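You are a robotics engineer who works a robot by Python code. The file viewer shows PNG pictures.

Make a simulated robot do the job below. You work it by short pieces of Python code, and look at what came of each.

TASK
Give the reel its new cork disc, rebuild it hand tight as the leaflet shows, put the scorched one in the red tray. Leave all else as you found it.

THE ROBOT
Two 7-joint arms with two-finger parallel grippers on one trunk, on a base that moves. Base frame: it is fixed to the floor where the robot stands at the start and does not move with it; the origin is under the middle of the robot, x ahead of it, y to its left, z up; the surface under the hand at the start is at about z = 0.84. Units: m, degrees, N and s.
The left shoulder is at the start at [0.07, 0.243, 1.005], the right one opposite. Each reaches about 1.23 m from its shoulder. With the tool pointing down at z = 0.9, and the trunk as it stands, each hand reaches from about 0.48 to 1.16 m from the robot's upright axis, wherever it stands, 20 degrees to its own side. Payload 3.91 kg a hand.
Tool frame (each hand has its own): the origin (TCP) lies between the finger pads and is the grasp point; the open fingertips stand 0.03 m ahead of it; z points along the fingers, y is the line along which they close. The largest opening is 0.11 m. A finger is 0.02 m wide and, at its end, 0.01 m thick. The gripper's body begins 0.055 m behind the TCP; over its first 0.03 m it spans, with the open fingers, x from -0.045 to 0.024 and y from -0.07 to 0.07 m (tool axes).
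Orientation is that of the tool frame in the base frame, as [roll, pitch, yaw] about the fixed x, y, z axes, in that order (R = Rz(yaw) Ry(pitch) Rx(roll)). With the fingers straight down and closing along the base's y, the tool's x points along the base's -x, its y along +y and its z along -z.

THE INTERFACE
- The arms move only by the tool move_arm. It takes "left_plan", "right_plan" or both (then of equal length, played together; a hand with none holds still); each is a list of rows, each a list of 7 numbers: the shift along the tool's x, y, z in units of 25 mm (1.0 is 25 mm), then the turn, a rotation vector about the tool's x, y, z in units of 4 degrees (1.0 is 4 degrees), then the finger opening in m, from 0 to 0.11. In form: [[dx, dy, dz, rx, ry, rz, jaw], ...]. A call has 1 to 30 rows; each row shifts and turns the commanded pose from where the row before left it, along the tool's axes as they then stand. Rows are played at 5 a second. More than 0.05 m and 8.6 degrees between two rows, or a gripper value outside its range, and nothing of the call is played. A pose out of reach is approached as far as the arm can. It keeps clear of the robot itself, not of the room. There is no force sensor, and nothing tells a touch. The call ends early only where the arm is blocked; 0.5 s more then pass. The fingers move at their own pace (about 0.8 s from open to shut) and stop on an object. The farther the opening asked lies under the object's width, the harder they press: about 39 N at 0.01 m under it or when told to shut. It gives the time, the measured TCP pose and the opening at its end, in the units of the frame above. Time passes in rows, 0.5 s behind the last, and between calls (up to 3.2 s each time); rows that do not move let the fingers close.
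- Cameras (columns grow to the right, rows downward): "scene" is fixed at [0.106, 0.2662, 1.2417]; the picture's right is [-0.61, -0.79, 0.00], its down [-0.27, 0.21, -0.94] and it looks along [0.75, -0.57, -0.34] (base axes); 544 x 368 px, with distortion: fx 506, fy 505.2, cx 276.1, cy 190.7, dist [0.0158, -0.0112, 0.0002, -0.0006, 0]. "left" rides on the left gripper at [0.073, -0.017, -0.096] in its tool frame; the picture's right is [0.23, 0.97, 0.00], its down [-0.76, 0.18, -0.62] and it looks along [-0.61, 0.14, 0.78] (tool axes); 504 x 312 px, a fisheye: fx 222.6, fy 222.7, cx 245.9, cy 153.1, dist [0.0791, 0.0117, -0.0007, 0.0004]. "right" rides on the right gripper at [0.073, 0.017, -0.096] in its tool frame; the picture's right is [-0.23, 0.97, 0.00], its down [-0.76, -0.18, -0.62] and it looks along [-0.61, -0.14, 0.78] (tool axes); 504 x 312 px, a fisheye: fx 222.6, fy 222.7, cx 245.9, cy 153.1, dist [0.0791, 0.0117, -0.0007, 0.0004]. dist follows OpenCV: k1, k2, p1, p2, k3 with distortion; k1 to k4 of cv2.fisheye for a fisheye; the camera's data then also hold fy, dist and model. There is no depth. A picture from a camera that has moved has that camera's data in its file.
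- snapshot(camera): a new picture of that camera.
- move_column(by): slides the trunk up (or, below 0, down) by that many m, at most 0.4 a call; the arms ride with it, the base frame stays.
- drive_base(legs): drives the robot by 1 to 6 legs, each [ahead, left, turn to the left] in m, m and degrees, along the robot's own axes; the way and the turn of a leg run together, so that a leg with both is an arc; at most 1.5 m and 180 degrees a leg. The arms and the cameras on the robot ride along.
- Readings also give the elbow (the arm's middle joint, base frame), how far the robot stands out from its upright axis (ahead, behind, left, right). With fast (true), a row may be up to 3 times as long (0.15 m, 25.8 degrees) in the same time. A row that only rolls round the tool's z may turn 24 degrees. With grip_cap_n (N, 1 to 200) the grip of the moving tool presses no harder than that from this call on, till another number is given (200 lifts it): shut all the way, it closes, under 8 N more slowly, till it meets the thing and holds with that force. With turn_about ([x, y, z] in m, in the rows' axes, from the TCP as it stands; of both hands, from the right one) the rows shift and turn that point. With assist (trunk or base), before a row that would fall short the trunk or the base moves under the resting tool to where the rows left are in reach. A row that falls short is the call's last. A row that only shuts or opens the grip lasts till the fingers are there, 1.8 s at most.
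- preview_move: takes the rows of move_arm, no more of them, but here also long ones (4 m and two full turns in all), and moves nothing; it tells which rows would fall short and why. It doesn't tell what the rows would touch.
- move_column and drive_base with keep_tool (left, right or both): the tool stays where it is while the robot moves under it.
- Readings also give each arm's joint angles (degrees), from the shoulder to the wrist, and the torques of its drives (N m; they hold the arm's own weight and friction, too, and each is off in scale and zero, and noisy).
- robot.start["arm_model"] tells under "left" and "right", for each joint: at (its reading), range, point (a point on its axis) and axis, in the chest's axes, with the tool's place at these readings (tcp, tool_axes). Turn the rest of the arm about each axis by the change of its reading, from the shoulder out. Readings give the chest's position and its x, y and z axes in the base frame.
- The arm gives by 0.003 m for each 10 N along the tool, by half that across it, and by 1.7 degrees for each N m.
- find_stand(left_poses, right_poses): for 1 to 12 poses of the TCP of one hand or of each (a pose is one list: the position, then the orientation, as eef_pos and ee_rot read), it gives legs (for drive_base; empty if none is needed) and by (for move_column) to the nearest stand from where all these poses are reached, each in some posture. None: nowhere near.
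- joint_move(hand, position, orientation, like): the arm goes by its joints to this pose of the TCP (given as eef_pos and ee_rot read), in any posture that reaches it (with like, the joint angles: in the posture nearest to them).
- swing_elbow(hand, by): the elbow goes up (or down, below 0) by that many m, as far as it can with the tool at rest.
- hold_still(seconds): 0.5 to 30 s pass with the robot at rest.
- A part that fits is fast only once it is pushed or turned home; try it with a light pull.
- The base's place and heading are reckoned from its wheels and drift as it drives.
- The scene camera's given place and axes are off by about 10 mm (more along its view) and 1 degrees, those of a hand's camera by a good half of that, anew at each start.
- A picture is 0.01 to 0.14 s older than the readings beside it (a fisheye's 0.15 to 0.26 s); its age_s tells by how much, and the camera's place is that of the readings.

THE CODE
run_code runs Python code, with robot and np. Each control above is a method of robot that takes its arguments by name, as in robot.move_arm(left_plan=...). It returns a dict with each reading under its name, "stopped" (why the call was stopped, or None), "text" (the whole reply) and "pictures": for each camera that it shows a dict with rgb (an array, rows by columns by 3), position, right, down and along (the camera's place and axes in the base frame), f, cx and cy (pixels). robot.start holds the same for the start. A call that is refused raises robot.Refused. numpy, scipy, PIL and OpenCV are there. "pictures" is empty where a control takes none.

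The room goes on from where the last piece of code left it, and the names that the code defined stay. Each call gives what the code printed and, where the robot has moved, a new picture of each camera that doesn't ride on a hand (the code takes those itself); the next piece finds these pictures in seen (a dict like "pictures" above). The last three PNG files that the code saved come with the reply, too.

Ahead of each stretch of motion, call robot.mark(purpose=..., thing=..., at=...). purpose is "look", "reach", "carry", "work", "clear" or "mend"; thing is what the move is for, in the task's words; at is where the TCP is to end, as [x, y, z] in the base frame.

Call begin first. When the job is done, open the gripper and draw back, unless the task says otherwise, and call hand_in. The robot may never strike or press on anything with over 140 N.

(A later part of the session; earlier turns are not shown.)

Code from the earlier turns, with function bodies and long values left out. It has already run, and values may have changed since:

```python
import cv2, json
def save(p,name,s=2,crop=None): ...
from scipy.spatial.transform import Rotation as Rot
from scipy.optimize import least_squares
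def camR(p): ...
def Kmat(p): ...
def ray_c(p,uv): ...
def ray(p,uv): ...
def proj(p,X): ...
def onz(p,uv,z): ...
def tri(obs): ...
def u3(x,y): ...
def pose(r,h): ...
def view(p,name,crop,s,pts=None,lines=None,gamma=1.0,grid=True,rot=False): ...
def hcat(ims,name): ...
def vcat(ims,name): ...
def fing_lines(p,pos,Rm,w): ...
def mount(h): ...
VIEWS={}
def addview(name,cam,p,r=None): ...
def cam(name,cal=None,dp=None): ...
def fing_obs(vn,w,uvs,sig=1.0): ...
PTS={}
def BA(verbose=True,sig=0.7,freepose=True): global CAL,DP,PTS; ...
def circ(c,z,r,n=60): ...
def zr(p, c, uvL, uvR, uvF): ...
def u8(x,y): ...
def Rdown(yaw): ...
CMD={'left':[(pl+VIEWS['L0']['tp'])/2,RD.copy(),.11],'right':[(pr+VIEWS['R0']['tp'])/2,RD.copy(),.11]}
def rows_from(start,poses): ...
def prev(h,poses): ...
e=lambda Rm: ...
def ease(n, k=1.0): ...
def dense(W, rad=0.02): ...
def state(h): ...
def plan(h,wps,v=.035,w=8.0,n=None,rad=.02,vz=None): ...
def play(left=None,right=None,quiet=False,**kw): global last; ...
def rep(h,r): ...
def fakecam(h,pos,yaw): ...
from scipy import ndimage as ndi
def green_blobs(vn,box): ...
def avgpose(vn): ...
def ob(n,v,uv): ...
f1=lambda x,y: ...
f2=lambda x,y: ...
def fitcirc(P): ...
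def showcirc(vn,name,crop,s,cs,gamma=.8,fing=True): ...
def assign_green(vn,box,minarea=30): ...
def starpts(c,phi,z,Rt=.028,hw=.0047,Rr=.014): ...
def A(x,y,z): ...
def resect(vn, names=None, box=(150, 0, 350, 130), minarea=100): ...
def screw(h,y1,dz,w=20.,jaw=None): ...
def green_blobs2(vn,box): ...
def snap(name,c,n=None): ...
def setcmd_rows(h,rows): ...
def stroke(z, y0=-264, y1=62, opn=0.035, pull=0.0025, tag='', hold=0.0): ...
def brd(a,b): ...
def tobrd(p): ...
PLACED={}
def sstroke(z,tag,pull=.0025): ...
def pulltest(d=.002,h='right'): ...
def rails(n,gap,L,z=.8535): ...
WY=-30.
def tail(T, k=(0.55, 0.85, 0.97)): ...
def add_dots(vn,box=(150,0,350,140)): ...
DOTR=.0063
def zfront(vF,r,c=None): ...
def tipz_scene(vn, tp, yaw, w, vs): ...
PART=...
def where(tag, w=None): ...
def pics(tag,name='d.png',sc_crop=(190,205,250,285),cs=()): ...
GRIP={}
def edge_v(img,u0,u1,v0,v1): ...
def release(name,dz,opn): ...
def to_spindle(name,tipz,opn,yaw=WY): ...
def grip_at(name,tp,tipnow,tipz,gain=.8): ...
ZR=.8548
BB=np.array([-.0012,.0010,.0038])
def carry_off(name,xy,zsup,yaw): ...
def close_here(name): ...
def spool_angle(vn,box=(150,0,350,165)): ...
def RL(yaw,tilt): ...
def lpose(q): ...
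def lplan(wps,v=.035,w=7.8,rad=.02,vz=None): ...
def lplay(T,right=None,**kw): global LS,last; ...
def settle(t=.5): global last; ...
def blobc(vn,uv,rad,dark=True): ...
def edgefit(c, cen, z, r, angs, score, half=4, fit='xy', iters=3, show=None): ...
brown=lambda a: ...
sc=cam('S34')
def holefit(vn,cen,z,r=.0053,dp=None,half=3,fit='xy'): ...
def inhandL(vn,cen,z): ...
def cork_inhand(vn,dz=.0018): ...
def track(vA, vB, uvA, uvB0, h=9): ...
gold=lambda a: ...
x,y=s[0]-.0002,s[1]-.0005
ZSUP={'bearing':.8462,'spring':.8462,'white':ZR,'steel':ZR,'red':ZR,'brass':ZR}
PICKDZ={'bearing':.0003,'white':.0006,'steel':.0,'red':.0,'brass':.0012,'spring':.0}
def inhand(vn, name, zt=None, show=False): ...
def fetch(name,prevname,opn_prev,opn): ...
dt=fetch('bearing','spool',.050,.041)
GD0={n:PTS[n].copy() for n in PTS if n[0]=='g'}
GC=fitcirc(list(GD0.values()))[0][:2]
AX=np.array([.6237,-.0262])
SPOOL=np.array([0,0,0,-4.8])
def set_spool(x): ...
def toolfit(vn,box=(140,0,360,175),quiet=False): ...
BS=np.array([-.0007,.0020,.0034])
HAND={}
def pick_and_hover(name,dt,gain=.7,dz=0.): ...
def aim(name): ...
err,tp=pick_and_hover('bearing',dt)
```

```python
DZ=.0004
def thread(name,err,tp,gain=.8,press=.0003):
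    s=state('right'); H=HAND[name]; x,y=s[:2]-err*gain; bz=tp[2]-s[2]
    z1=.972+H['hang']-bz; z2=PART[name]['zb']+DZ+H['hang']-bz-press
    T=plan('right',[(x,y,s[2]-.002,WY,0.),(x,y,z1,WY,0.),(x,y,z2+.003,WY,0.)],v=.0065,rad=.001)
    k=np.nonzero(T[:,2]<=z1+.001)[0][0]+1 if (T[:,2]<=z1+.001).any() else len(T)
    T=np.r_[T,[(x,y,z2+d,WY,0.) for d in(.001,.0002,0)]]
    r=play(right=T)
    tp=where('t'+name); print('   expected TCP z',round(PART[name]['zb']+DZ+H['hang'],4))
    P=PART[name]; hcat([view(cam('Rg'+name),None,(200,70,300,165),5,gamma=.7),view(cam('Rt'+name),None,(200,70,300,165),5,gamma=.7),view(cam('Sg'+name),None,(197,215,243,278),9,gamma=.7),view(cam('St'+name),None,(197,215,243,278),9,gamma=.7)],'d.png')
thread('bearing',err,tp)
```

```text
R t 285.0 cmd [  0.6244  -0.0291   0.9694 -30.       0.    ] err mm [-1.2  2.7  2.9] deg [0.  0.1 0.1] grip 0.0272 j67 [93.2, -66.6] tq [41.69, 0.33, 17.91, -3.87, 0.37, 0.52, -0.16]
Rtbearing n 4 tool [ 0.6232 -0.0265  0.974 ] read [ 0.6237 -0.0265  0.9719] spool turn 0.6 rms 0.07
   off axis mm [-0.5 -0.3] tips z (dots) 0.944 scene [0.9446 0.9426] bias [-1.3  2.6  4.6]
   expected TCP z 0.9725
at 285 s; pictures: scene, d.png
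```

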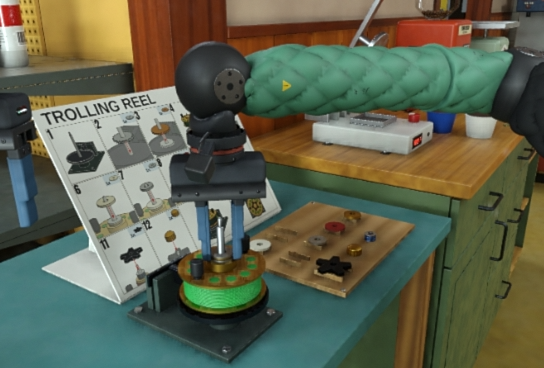

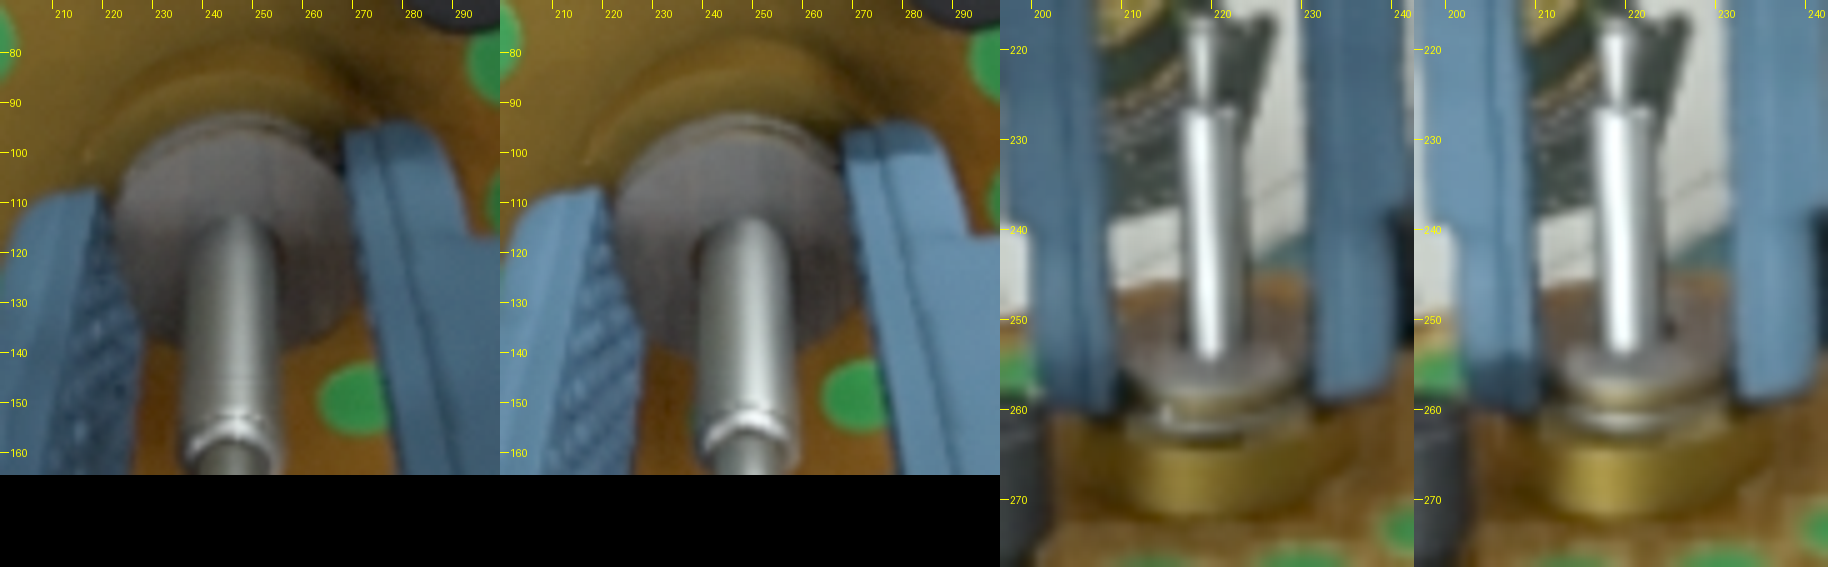

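```python
dt=fetch('white','bearing',.041,.047)
vn='Rrbearing'; dp=toolfit(vn); c=cam(vn,dp=dp)
cs=[(AX,.9957,.002),(AX,.9835,.0045),(AX,.97,.0045),(AX,.9485,.0045)]
vn2='Rhbearing'; S_=SPOOL.copy(); set_spool(np.zeros(4)); SPOOL[:]=0; dp2=toolfit(vn2); c2=cam(vn2,dp=dp2); SPOOL[:]=S_; set_spool(SPOOL)
hcat([view(c_,None,(222,105,272,195),11,gamma=.7,lines=[proj(c_,circ(*q)) for q in cs]) for c_ in(c2,c)],'e.png')
```

```text
R t 289.5 cmd [ 0.7638 -0.1856  0.8798 19.      0.047 ] err mm [-1.1  2.3  2.3] deg [-0.3 -0.1 -0.3] grip 0.0469 j67 [94.1, -137.9] tq [43.89, -0.88, 19.8, -0.79, -0.06, 0.11, -0.11]
   Rfwhite hole in tool x,y mm [-0.56 -0.95] res 0.11
   TCP z 0.882 top below TCP 0.0234 was 0.0248
Rrbearing n 4 tool [ 0.6236 -0.0268  0.9724] read [ 0.6241 -0.0267  0.9715] spool turn 0.8 rms 0.06
Rhbearing n 5 tool [ 0.6226 -0.0247  0.9727] read [ 0.6233 -0.0247  0.9721] spool turn -0.6 rms 0.09
at 290 s; pictures: scene, d.png, e.png
```

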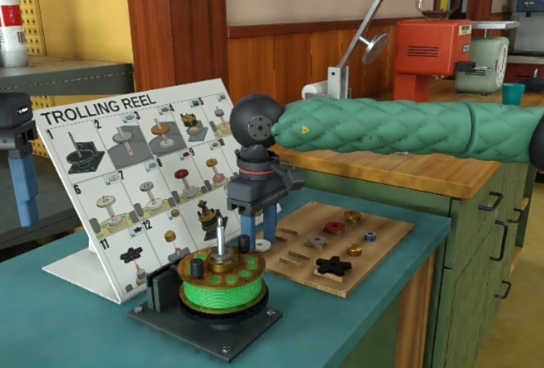

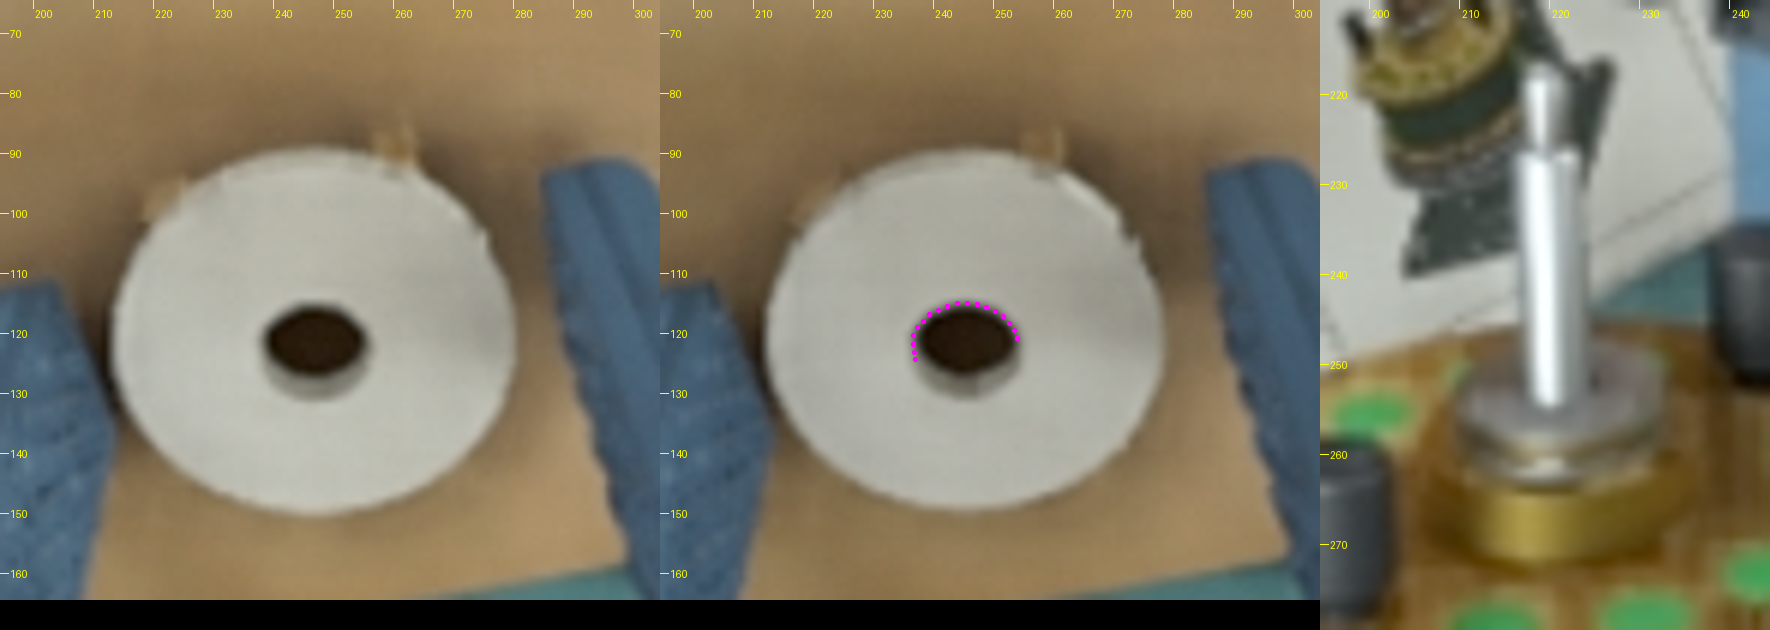

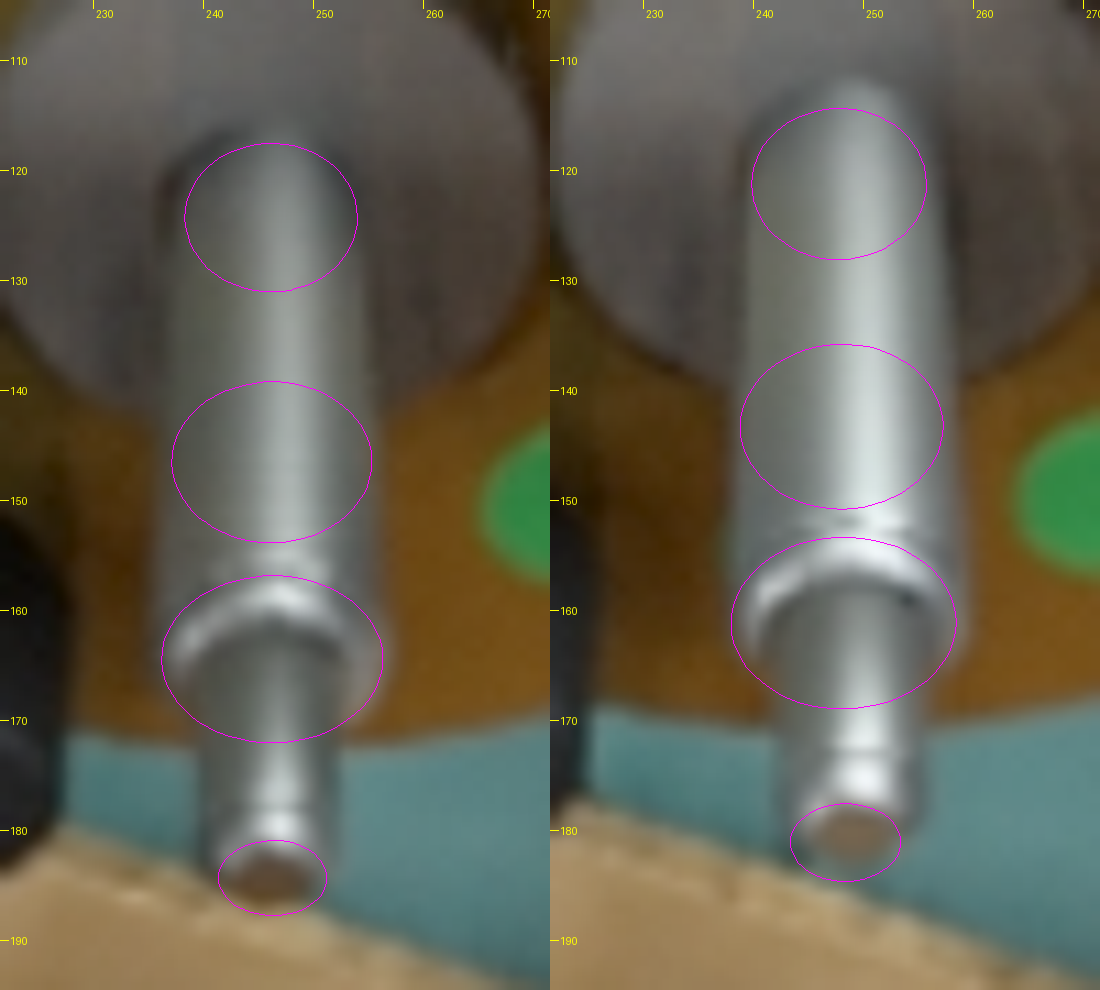

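```python
SPOOL[:]=(-.0002,-.00035,.0004,SPOOL[3]+.7); set_spool(SPOOL); BS=np.array([-.0007,.0025,.0030])
err,tp=pick_and_hover('white',dt,dz=.0005)
```

```text
R t 290.8 cmd [ 0.764  -0.1862  0.8803 19.      0.    ] err mm [-1.5  3.   2.3] deg [-0.   0.1  0.1] grip 0.0345 j67 [94.3, -138.5] tq [43.15, -0.92, 19.35, -1.58, 0.04, 0.1, -0.14]
   width 0.0345 before 0.0346
   Rcwhite hole in tool x,y mm [-0.22  0.21] res 0.11
   hang 0.0276 was 0.0286
R t 294.2 cmd [  0.6244  -0.029    1.0251 -30.       0.    ] err mm [-1.1  2.8  3.5] deg [-0.1  0.   0.2] grip 0.0345 j67 [96.2, -67.5] tq [40.89, -2.3, 17.83, -5.17, 0.12, 0.01, -0.05]
Rawhite n 6 tool [ 0.6231 -0.0259  1.0278] read [ 0.6229 -0.0261  1.0276] spool turn -0.1 rms 0.05
   Rawhite hole in tool x,y mm [-0.24  0.11] res 0.1
   part off the axis mm [-0.7  0.6] bottom above the tip mm 4.0 bias [-1.4  3.1  2.7]
at 295 s; pictures: scene, d.png
```

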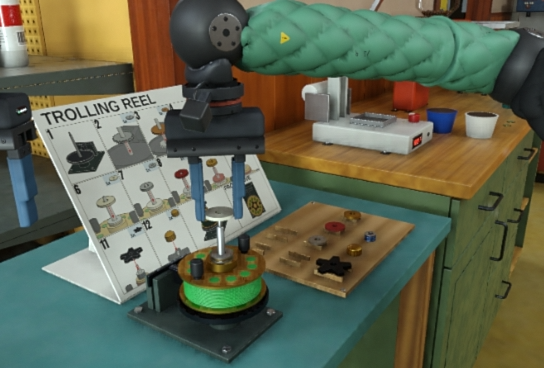

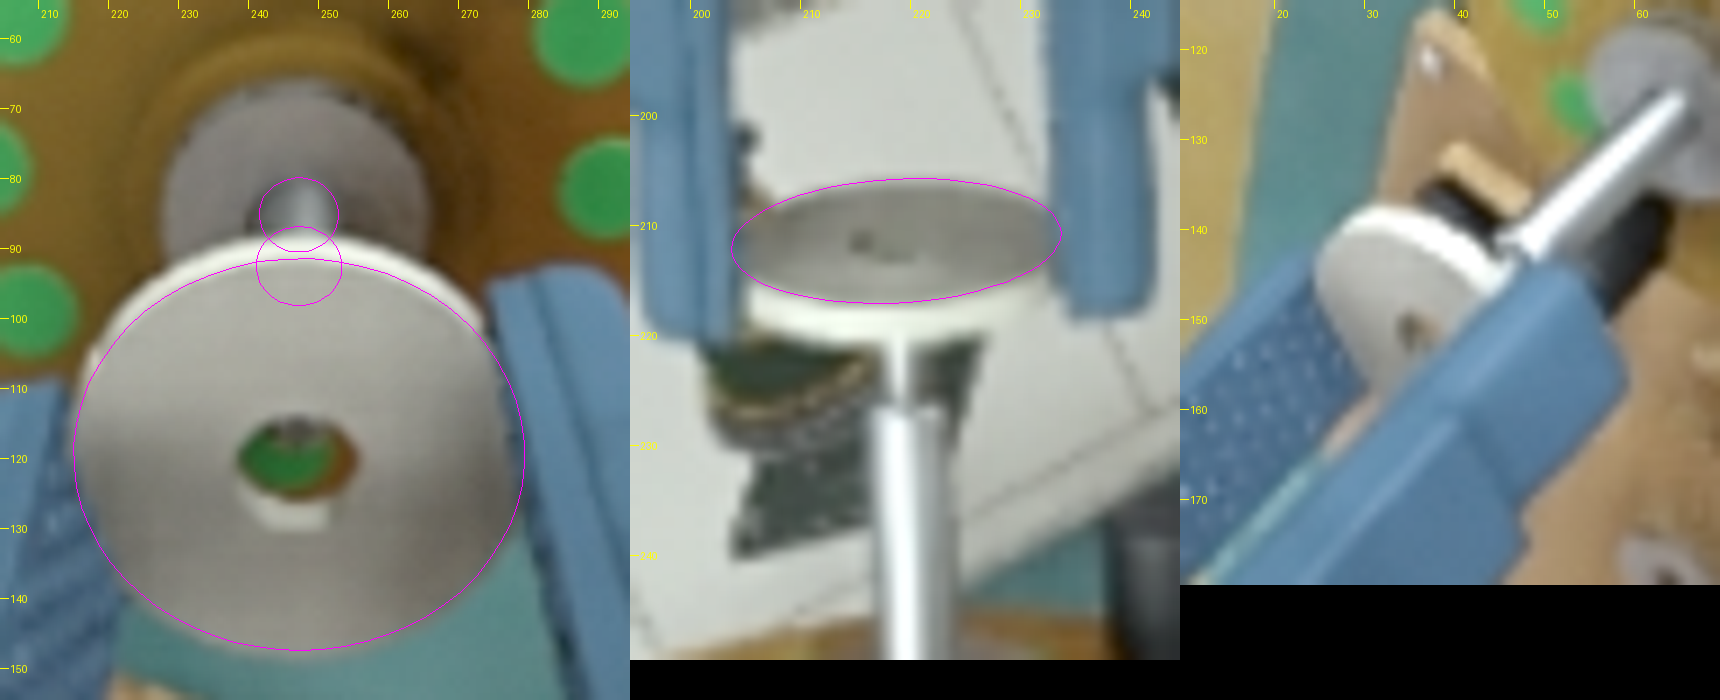

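```python
thread('white',err,tp,gain=.7)
```

```text
R t 298.1 cmd [  0.6249  -0.0294   0.9724 -30.       0.    ] err mm [-2.1  3.3  2.7] deg [-0.1  0.   0.2] grip 0.0345 j67 [93.8, -66.8] tq [41.49, 0.43, 17.41, -3.55, -0.02, 0.53, -0.08]
Rtwhite n 6 tool [ 0.6235 -0.0267  0.9757] read [ 0.6236 -0.0263  0.975 ] spool turn -0.2 rms 0.11
   off axis mm [-0.2 -0.5] tips z (dots) 0.9457 scene [0.9472 0.9454] bias [-1.4  2.7  3.3]
   expected TCP z 0.9755
at 298 s; pictures: scene, d.png
```

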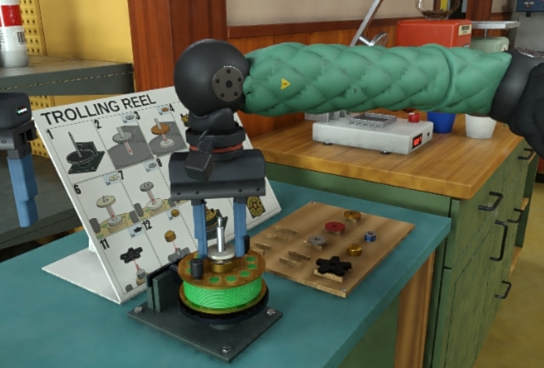

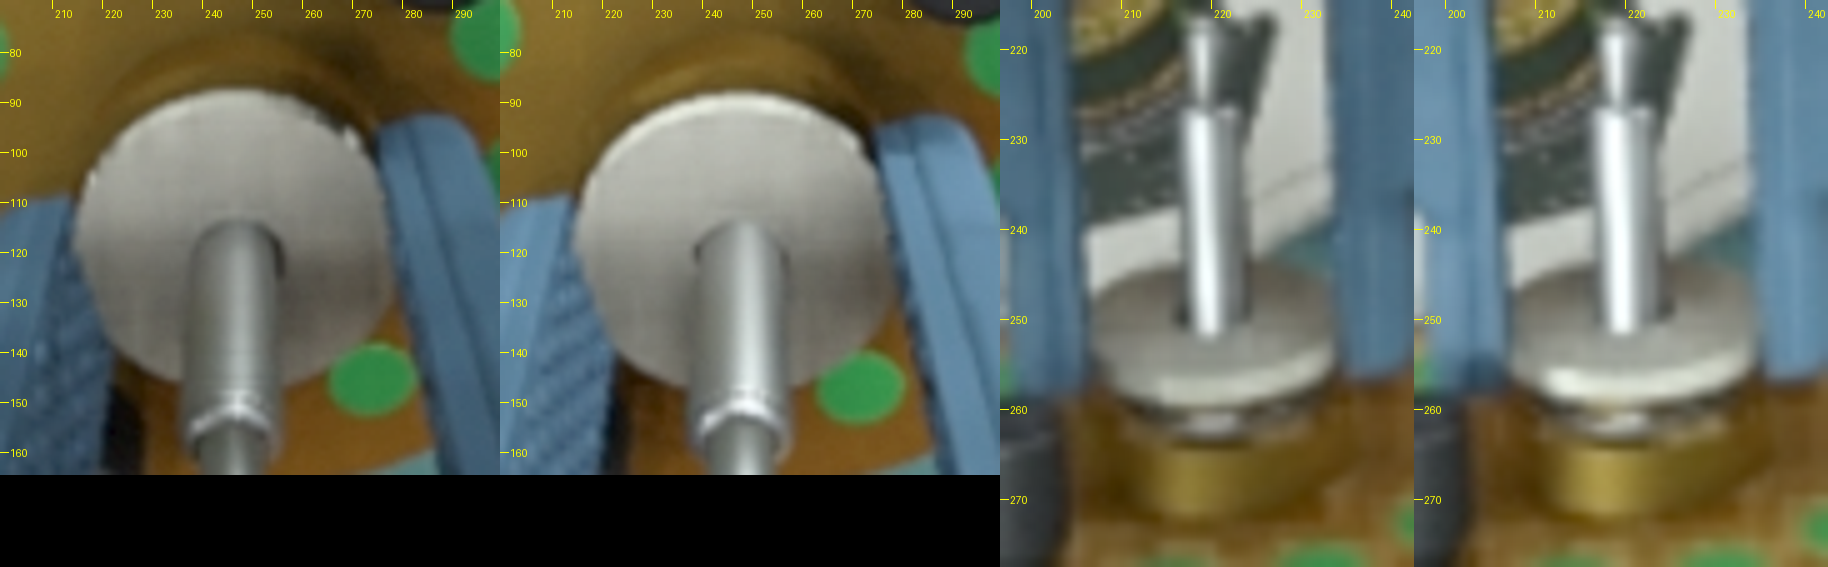

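```python
PICKDZ.update(steel=.0012,red=.0010,brass=.0022,spring=.0012); BS=np.array([-.0012,.0028,.0030])
dt=fetch('steel','white',.047,.041)
```

```text
R t 303.4 cmd [ 0.7199 -0.2751  0.8827 19.      0.041 ] err mm [-1.6  2.5  3.8] deg [-0.   0.1 -0.1] grip 0.0415 j67 [95.0, -142.1] tq [38.53, -0.27, 18.65, -1.16, -0.01, 0.08, 0.01]
   Rfsteel hole in tool x,y mm [ 0.61 -0.66] res 0.11
   TCP z 0.8856 top below TCP 0.0271 was 0.0275
at 303 s; pictures: scene, d.png
```

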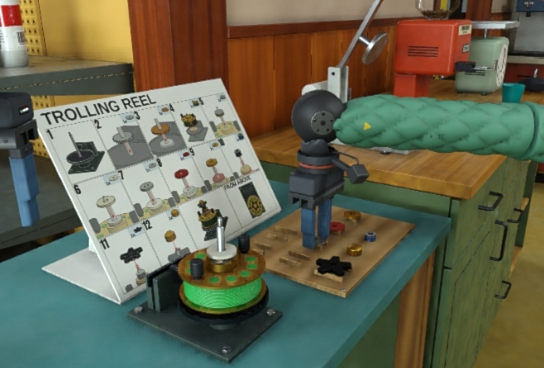

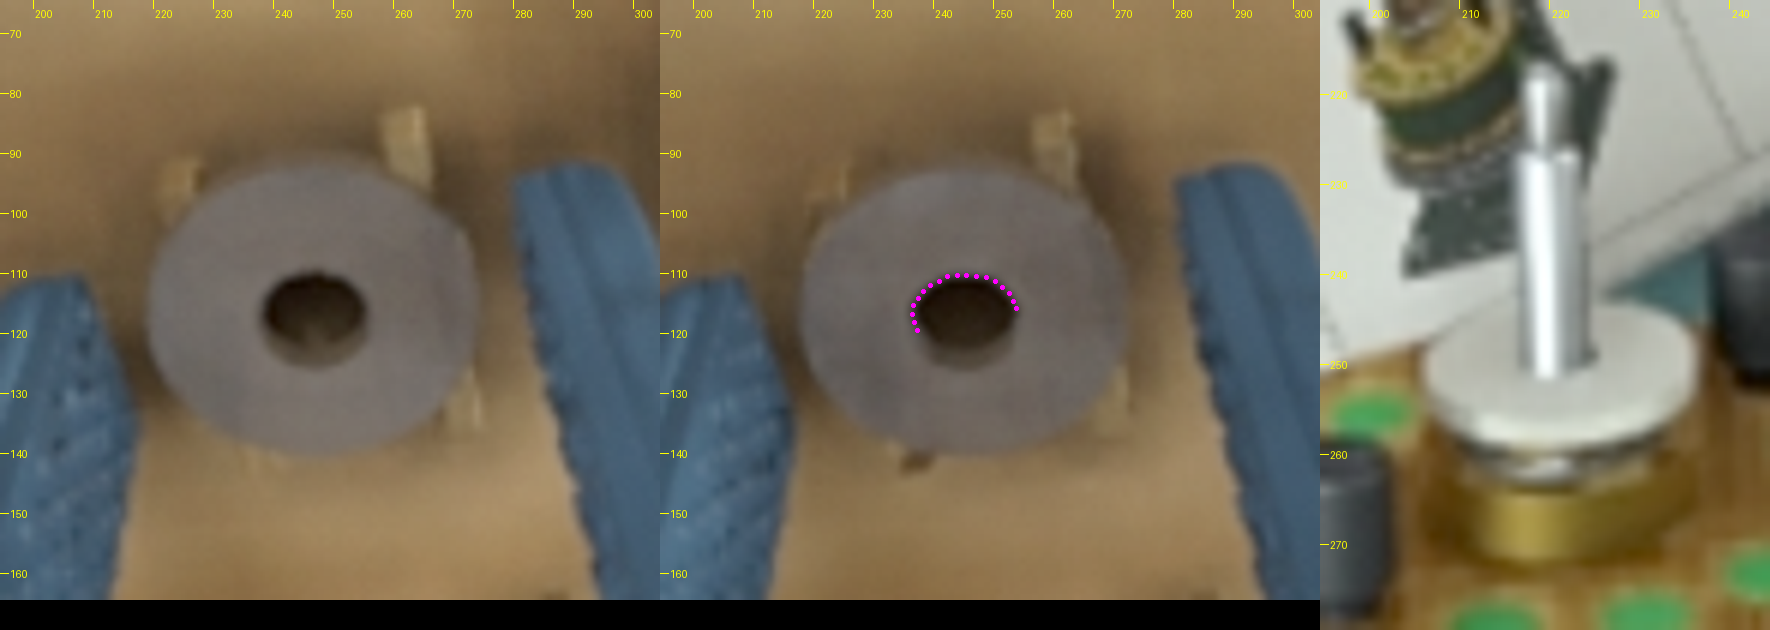

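```python
err,tp=pick_and_hover('steel',dt,gain=.5,dz=0.)
```

```text
R t 304.7 cmd [ 0.7195 -0.2756  0.8827 19.      0.    ] err mm [-1.1  2.6  3.4] deg [ 0.   0.2 -0.1] grip 0.0289 j67 [95.0, -142.2] tq [37.18, -1.2, 18.3, -1.06, -0.09, -0.01, -0.03]
   width 0.0289 before 0.0288
   Rcsteel hole in tool x,y mm [0.8 0.2] res 0.07
   hang 0.0308 was 0.0312
R t 308.8 cmd [  0.6258  -0.0298   1.0283 -30.       0.    ] err mm [-2.1  1.9  2.4] deg [-0.2  0.3 -0.3] grip 0.0289 j67 [96.5, -67.4] tq [41.34, -1.91, 17.72, -5.07, 0.12, 0.01, -0.01]
Rasteel n 6 tool [ 0.6241 -0.0275  1.0304] read [ 0.6237 -0.0282  1.0299] spool turn -0.1 rms 0.04
   Rasteel hole in tool x,y mm [0.57 0.49] res 0.24
   part off the axis mm [-0.5 -0.6] bottom above the tip mm 3.4 bias [-1.7  2.2  2.1]
at 309 s; pictures: scene, d.png
```

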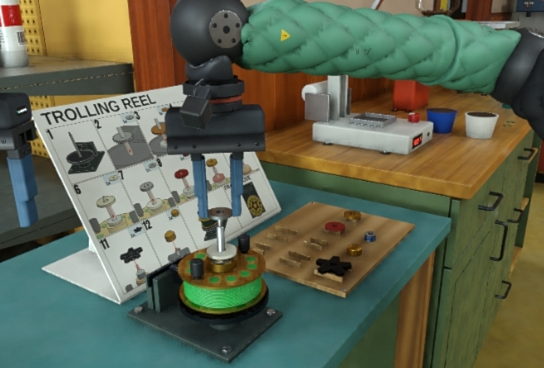

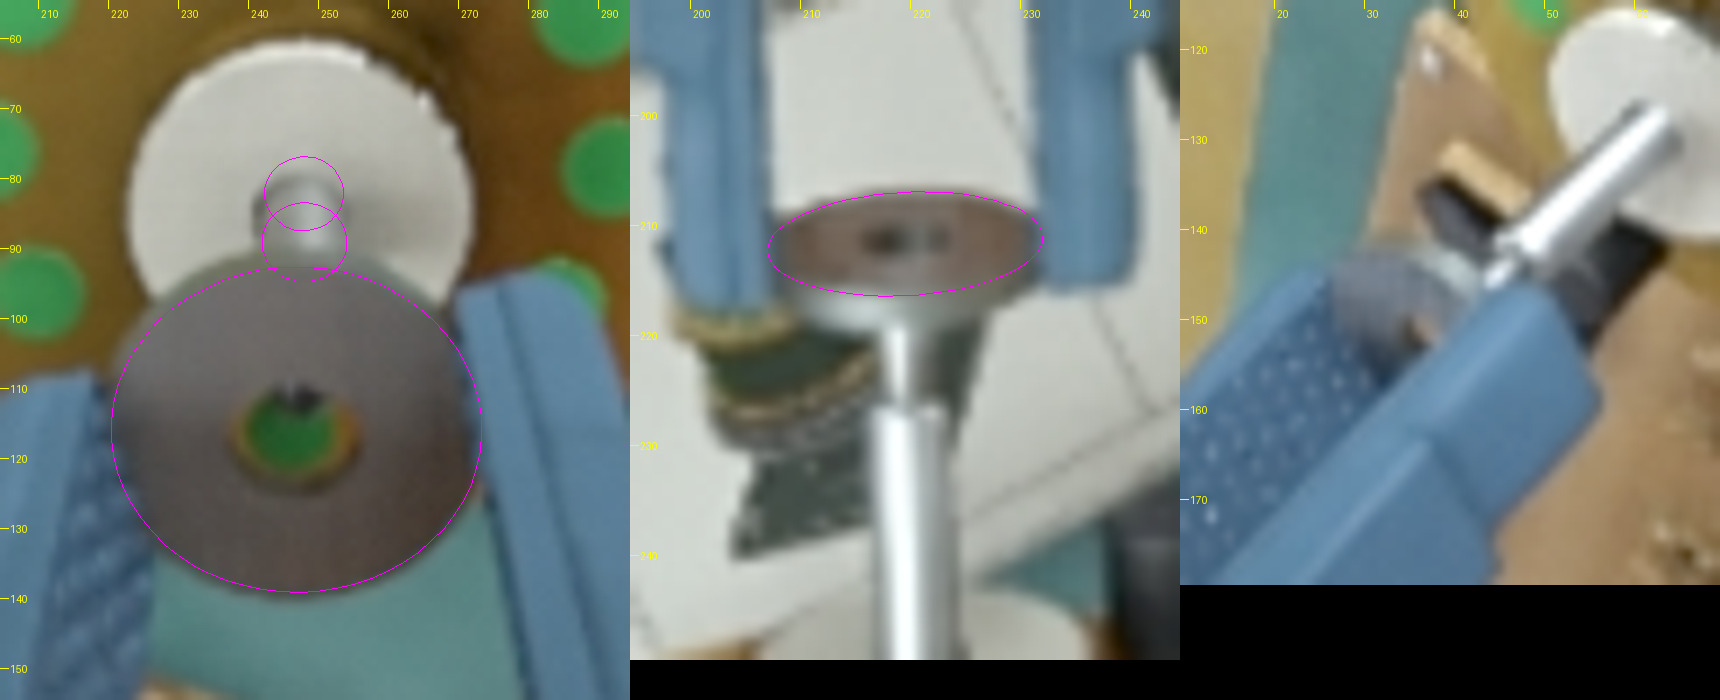

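```python
thread('steel',err,tp,gain=.9)
```

```text
R t 311.9 cmd [  0.6263  -0.0293   0.9801 -30.       0.    ] err mm [-0.6  1.8  2.5] deg [-0.2  0.3 -0.3] grip 0.0289 j67 [94.2, -66.6] tq [42.17, -0.34, 17.52, -3.66, 0.23, -0.01, -0.04]
Rtsteel n 6 tool [ 0.6249 -0.0273  0.9833] read [ 0.6248 -0.0277  0.9822] spool turn -0.2 rms 0.08
   off axis mm [ 1.2 -1.1] tips z (dots) 0.9533 scene [0.9528 0.9522] bias [-1.5  2.   3.2]
   expected TCP z 0.9825
at 312 s; pictures: scene, d.png
```

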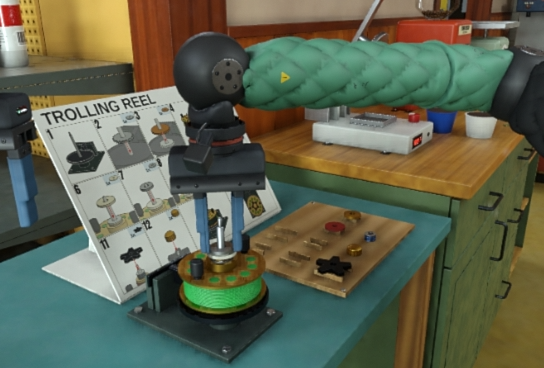

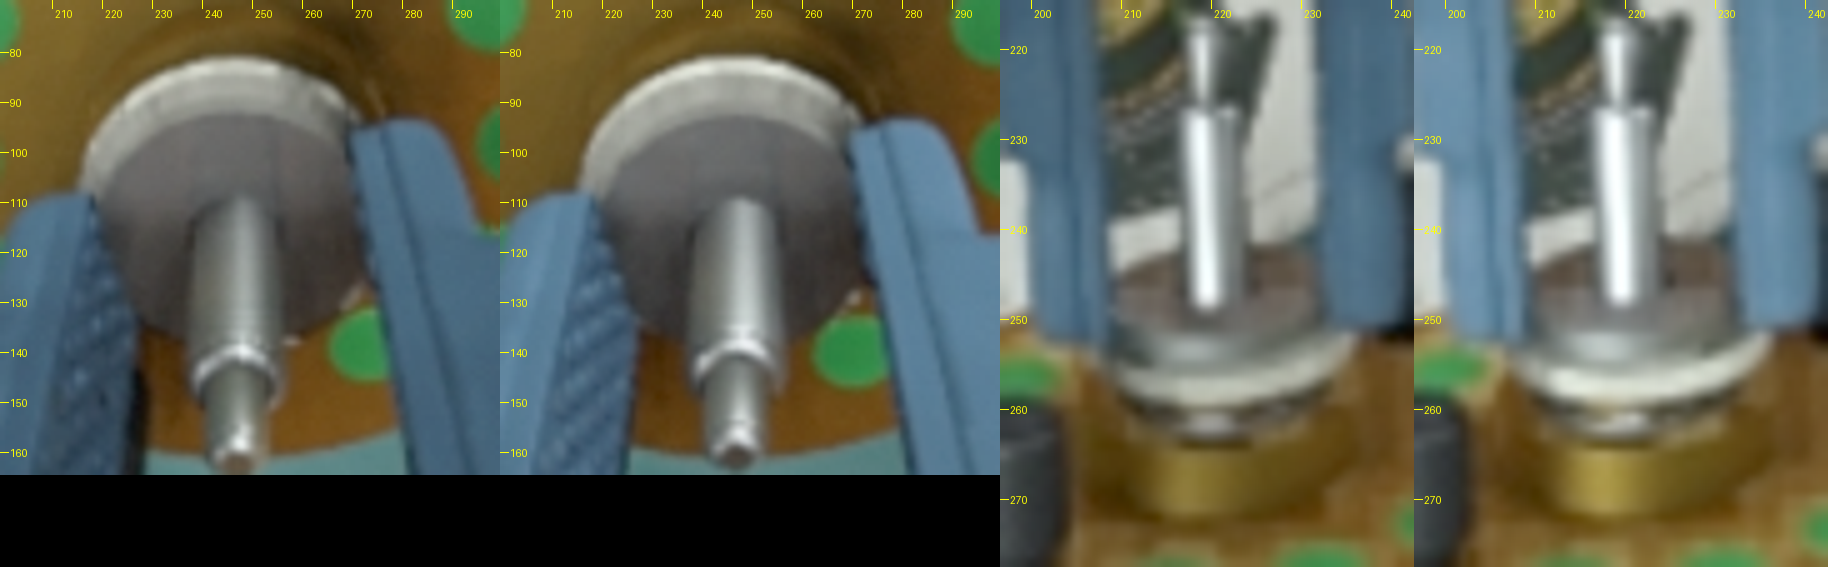

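```python
BS=np.array([-.0015,.0023,.0027])
dt=fetch('red','steel',.041,.047)
```

```text
R t 317.4 cmd [ 0.7407 -0.3404  0.8814 19.      0.047 ] err mm [-0.9  2.4  3.1] deg [ 0.1  0.  -0.1] grip 0.0469 j67 [95.4, -149.8] tq [37.41, -0.98, 19.9, -0.24, 0.06, 0.03, 0.05]
   Rfred hole in tool x,y mm [-1.92 -1.56] res 0.08
   TCP z 0.884 top below TCP 0.025 was 0.0256
at 317 s; pictures: scene, d.png
```

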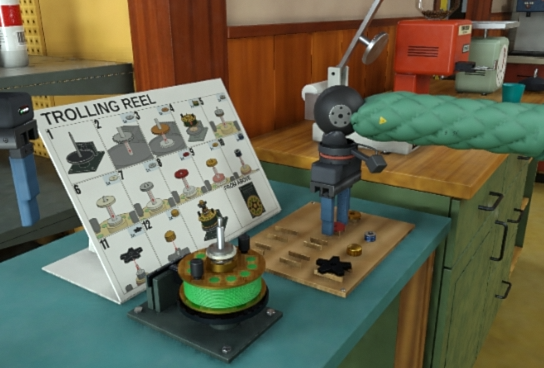

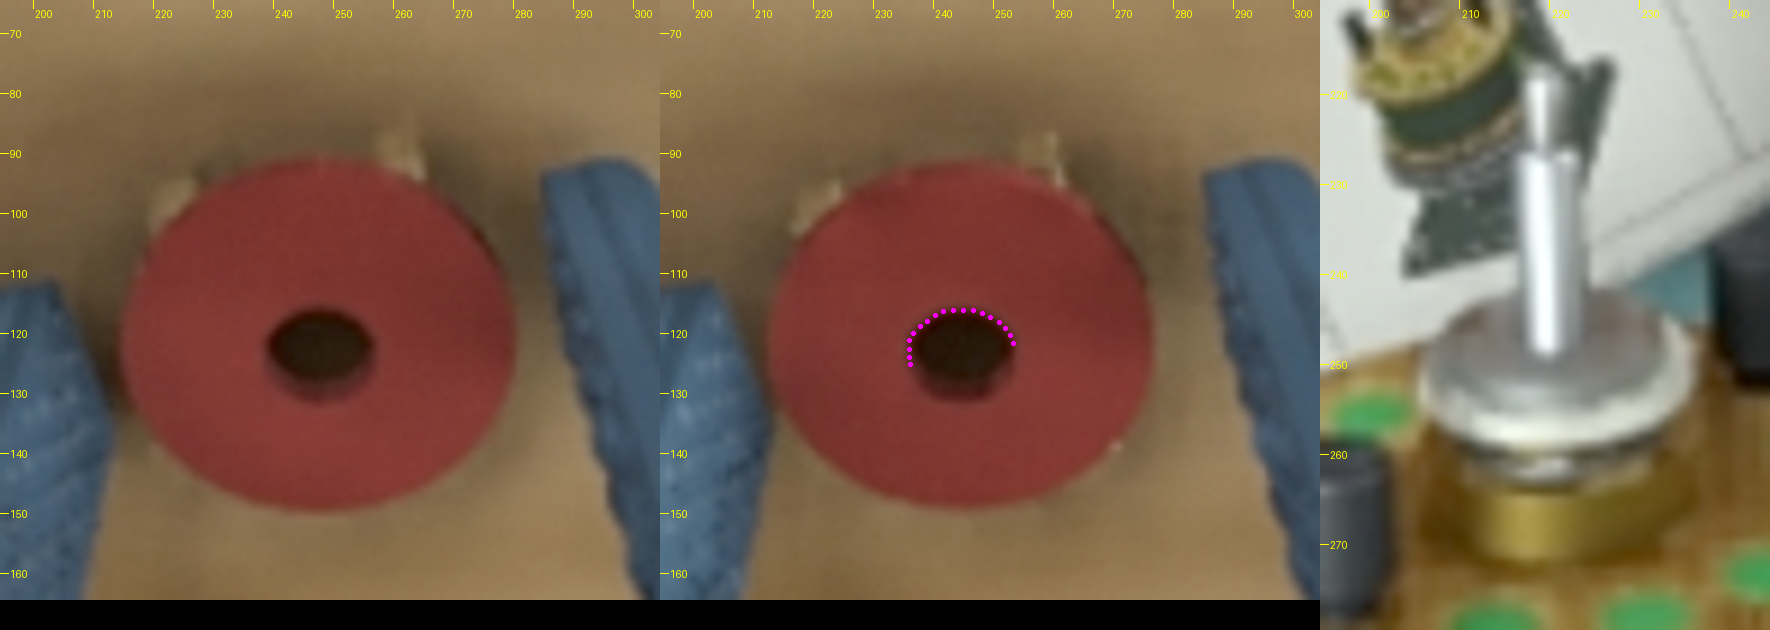

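```python
err,tp=pick_and_hover('red',dt,gain=.8,dz=0.)
```

```text
R t 318.6 cmd [ 0.7421 -0.3412  0.8814 19.      0.    ] err mm [-2.9  1.7  2.9] deg [ 0.  -0.1 -0.1] grip 0.0345 j67 [95.4, -150.0] tq [37.73, -0.6, 19.33, -1.07, 0.05, -0.03, -0.11]
   width 0.0345 before 0.0348
   Rcred hole in tool x,y mm [-1.57  0.25] res 0.11
   hang 0.0293 was 0.0298
R t 323.2 cmd [  0.6241  -0.0281   1.0271 -30.       0.    ] err mm [-2.4  3.   3.6] deg [-0.1 -0.3 -0.2] grip 0.0345 j67 [96.5, -66.9] tq [40.63, -1.3, 17.41, -5.38, 0.07, -0.13, -0.09]
Rared n 6 tool [ 0.6215 -0.0252  1.0302] read [ 0.6214 -0.025   1.03  ] spool turn -0.1 rms 0.05
   Rared hole in tool x,y mm [-8.8   5.34] res 0.31
   part off the axis mm [-1.1  0.6] bottom above the tip mm 4.7 bias [-2.6  2.9  3.1]
at 324 s; pictures: scene, d.png
```

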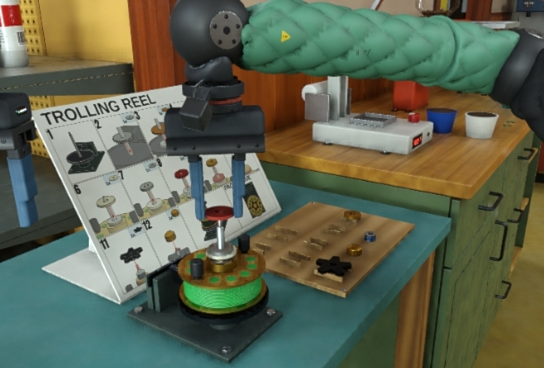

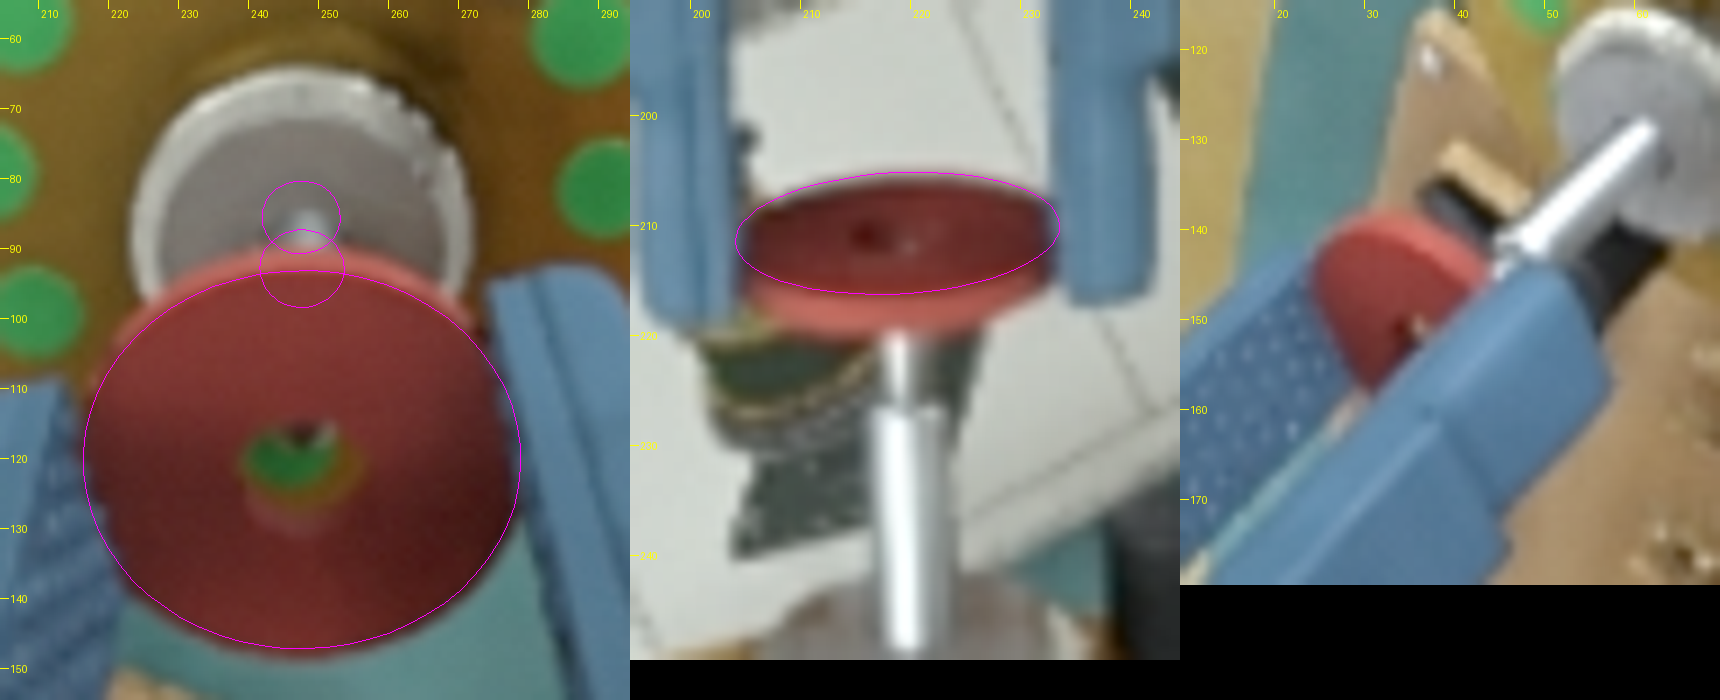

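```python
thread('red',err,tp,gain=.85)
```

```text
R t 326.2 cmd [  0.625   -0.0287   0.9813 -30.       0.    ] err mm [-2.7  2.2  4.6] deg [ 0.   0.2 -0.1] grip 0.0345 j67 [94.1, -66.7] tq [39.99, 1.2, 16.29, -6.32, -0.93, 0.19, -0.05]
Rtred n 5 tool [ 0.6227 -0.0259  0.9848] read [ 0.623  -0.0262  0.9843] spool turn 0.1 rms 0.1
   off axis mm [-1.   0.3] tips z (dots) 0.9548 scene [0.955  0.9542] bias [-2.2  2.7  3.5]
   expected TCP z 0.9847
at 326 s; pictures: scene, d.png
```

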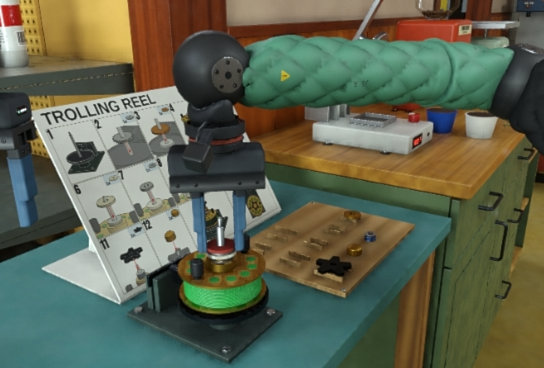

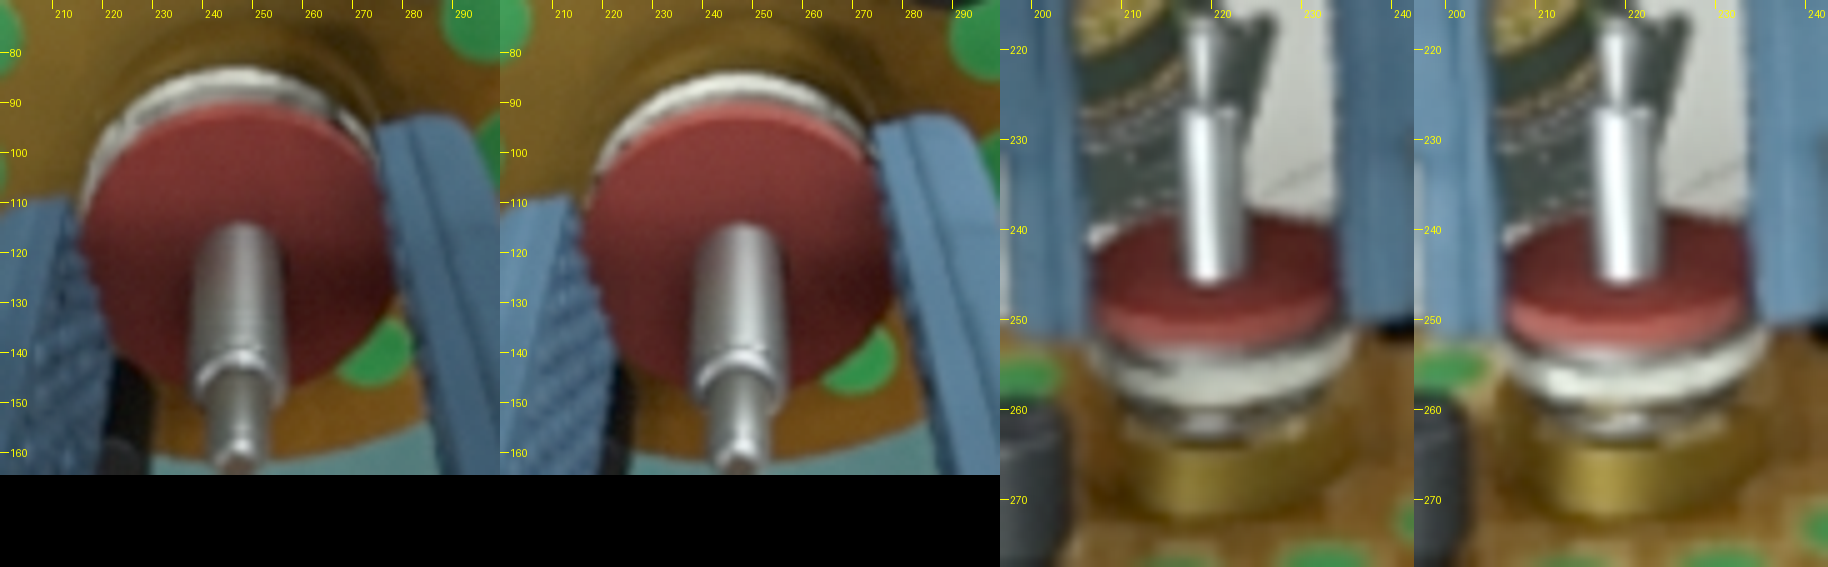

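```python
BS=np.array([-.0021,.0026,.0029])
for n in('brass','spring'): PLACED[n][:2]+=np.array([.0008,-.0012])
dt=fetch('brass','red',.047,.043)
```

```text
R t 332.0 cmd [ 0.7646 -0.4072  0.882  19.      0.043 ] err mm [-3.5  3.3  2.7] deg [-0.2  0.3 -0.2] grip 0.0425 j67 [96.1, -157.6] tq [36.73, -0.95, 19.64, -0.08, 0.0, 0.03, -0.05]
   Rfbrass hole in tool x,y mm [ 1.28 -0.15] res 0.08
   TCP z 0.884 top below TCP 0.0249 was 0.0269
at 332 s; pictures: scene, d.png
```

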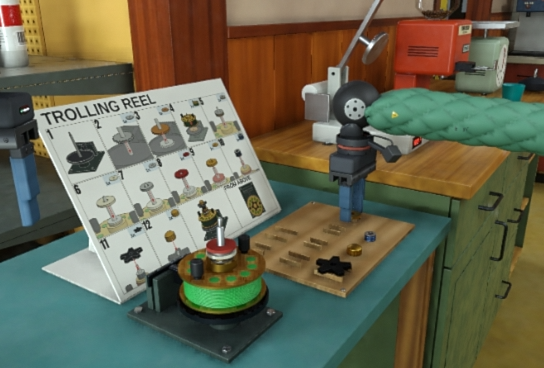

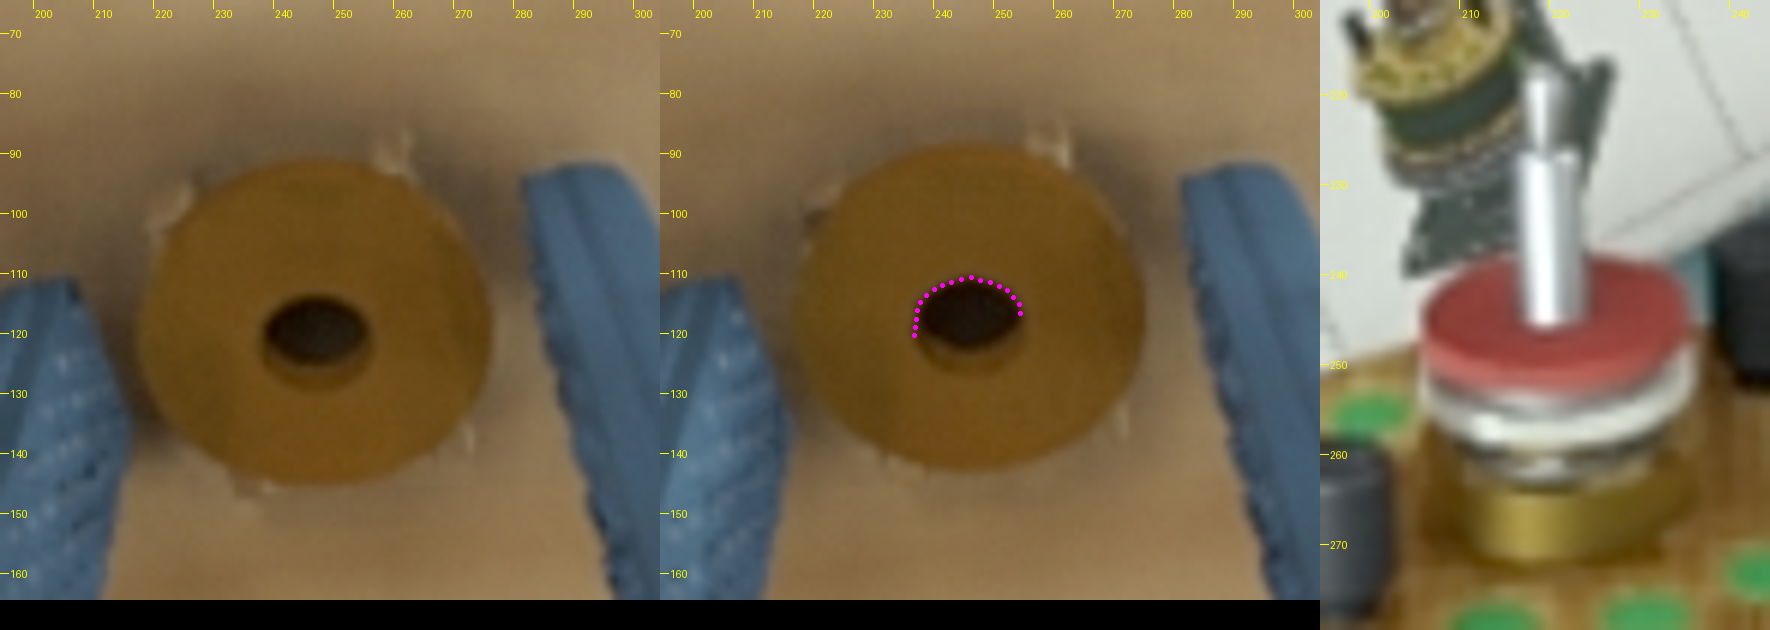

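```python
err,tp=pick_and_hover('brass',dt,gain=.4,dz=.0010)
```

```text
R t 333.4 cmd [ 0.7639 -0.4074  0.883  19.      0.    ] err mm [-2.7  4.7  3.3] deg [-0.3 -0.  -0.2] grip 0.0307 j67 [96.2, -157.4] tq [37.36, 0.01, 19.64, -1.11, -0.09, -0.03, -0.04]
   width 0.0307 before 0.0311
   Rcbrass hole in tool x,y mm [ 1.45 -0.02] res 0.08
   hang 0.0306 was 0.0312
R t 338.4 cmd [  0.6274  -0.0297   1.0282 -30.       0.    ] err mm [-1.4  3.6  3.3] deg [-0.1 -0.1 -0. ] grip 0.0307 j67 [96.6, -67.6] tq [41.05, -1.57, 18.37, -5.14, 0.05, -0.01, -0.14]
Rabrass n 6 tool [ 0.6265 -0.0268  1.0313] read [ 0.6259 -0.0269  1.0312] spool turn -0.0 rms 0.06
   Rabrass hole in tool x,y mm [-6.06  3.19] res 0.19
   part off the axis mm [1.2 0.3] bottom above the tip mm 4.5 bias [-0.9  2.9  3.1]
at 339 s; pictures: scene, d.png
```

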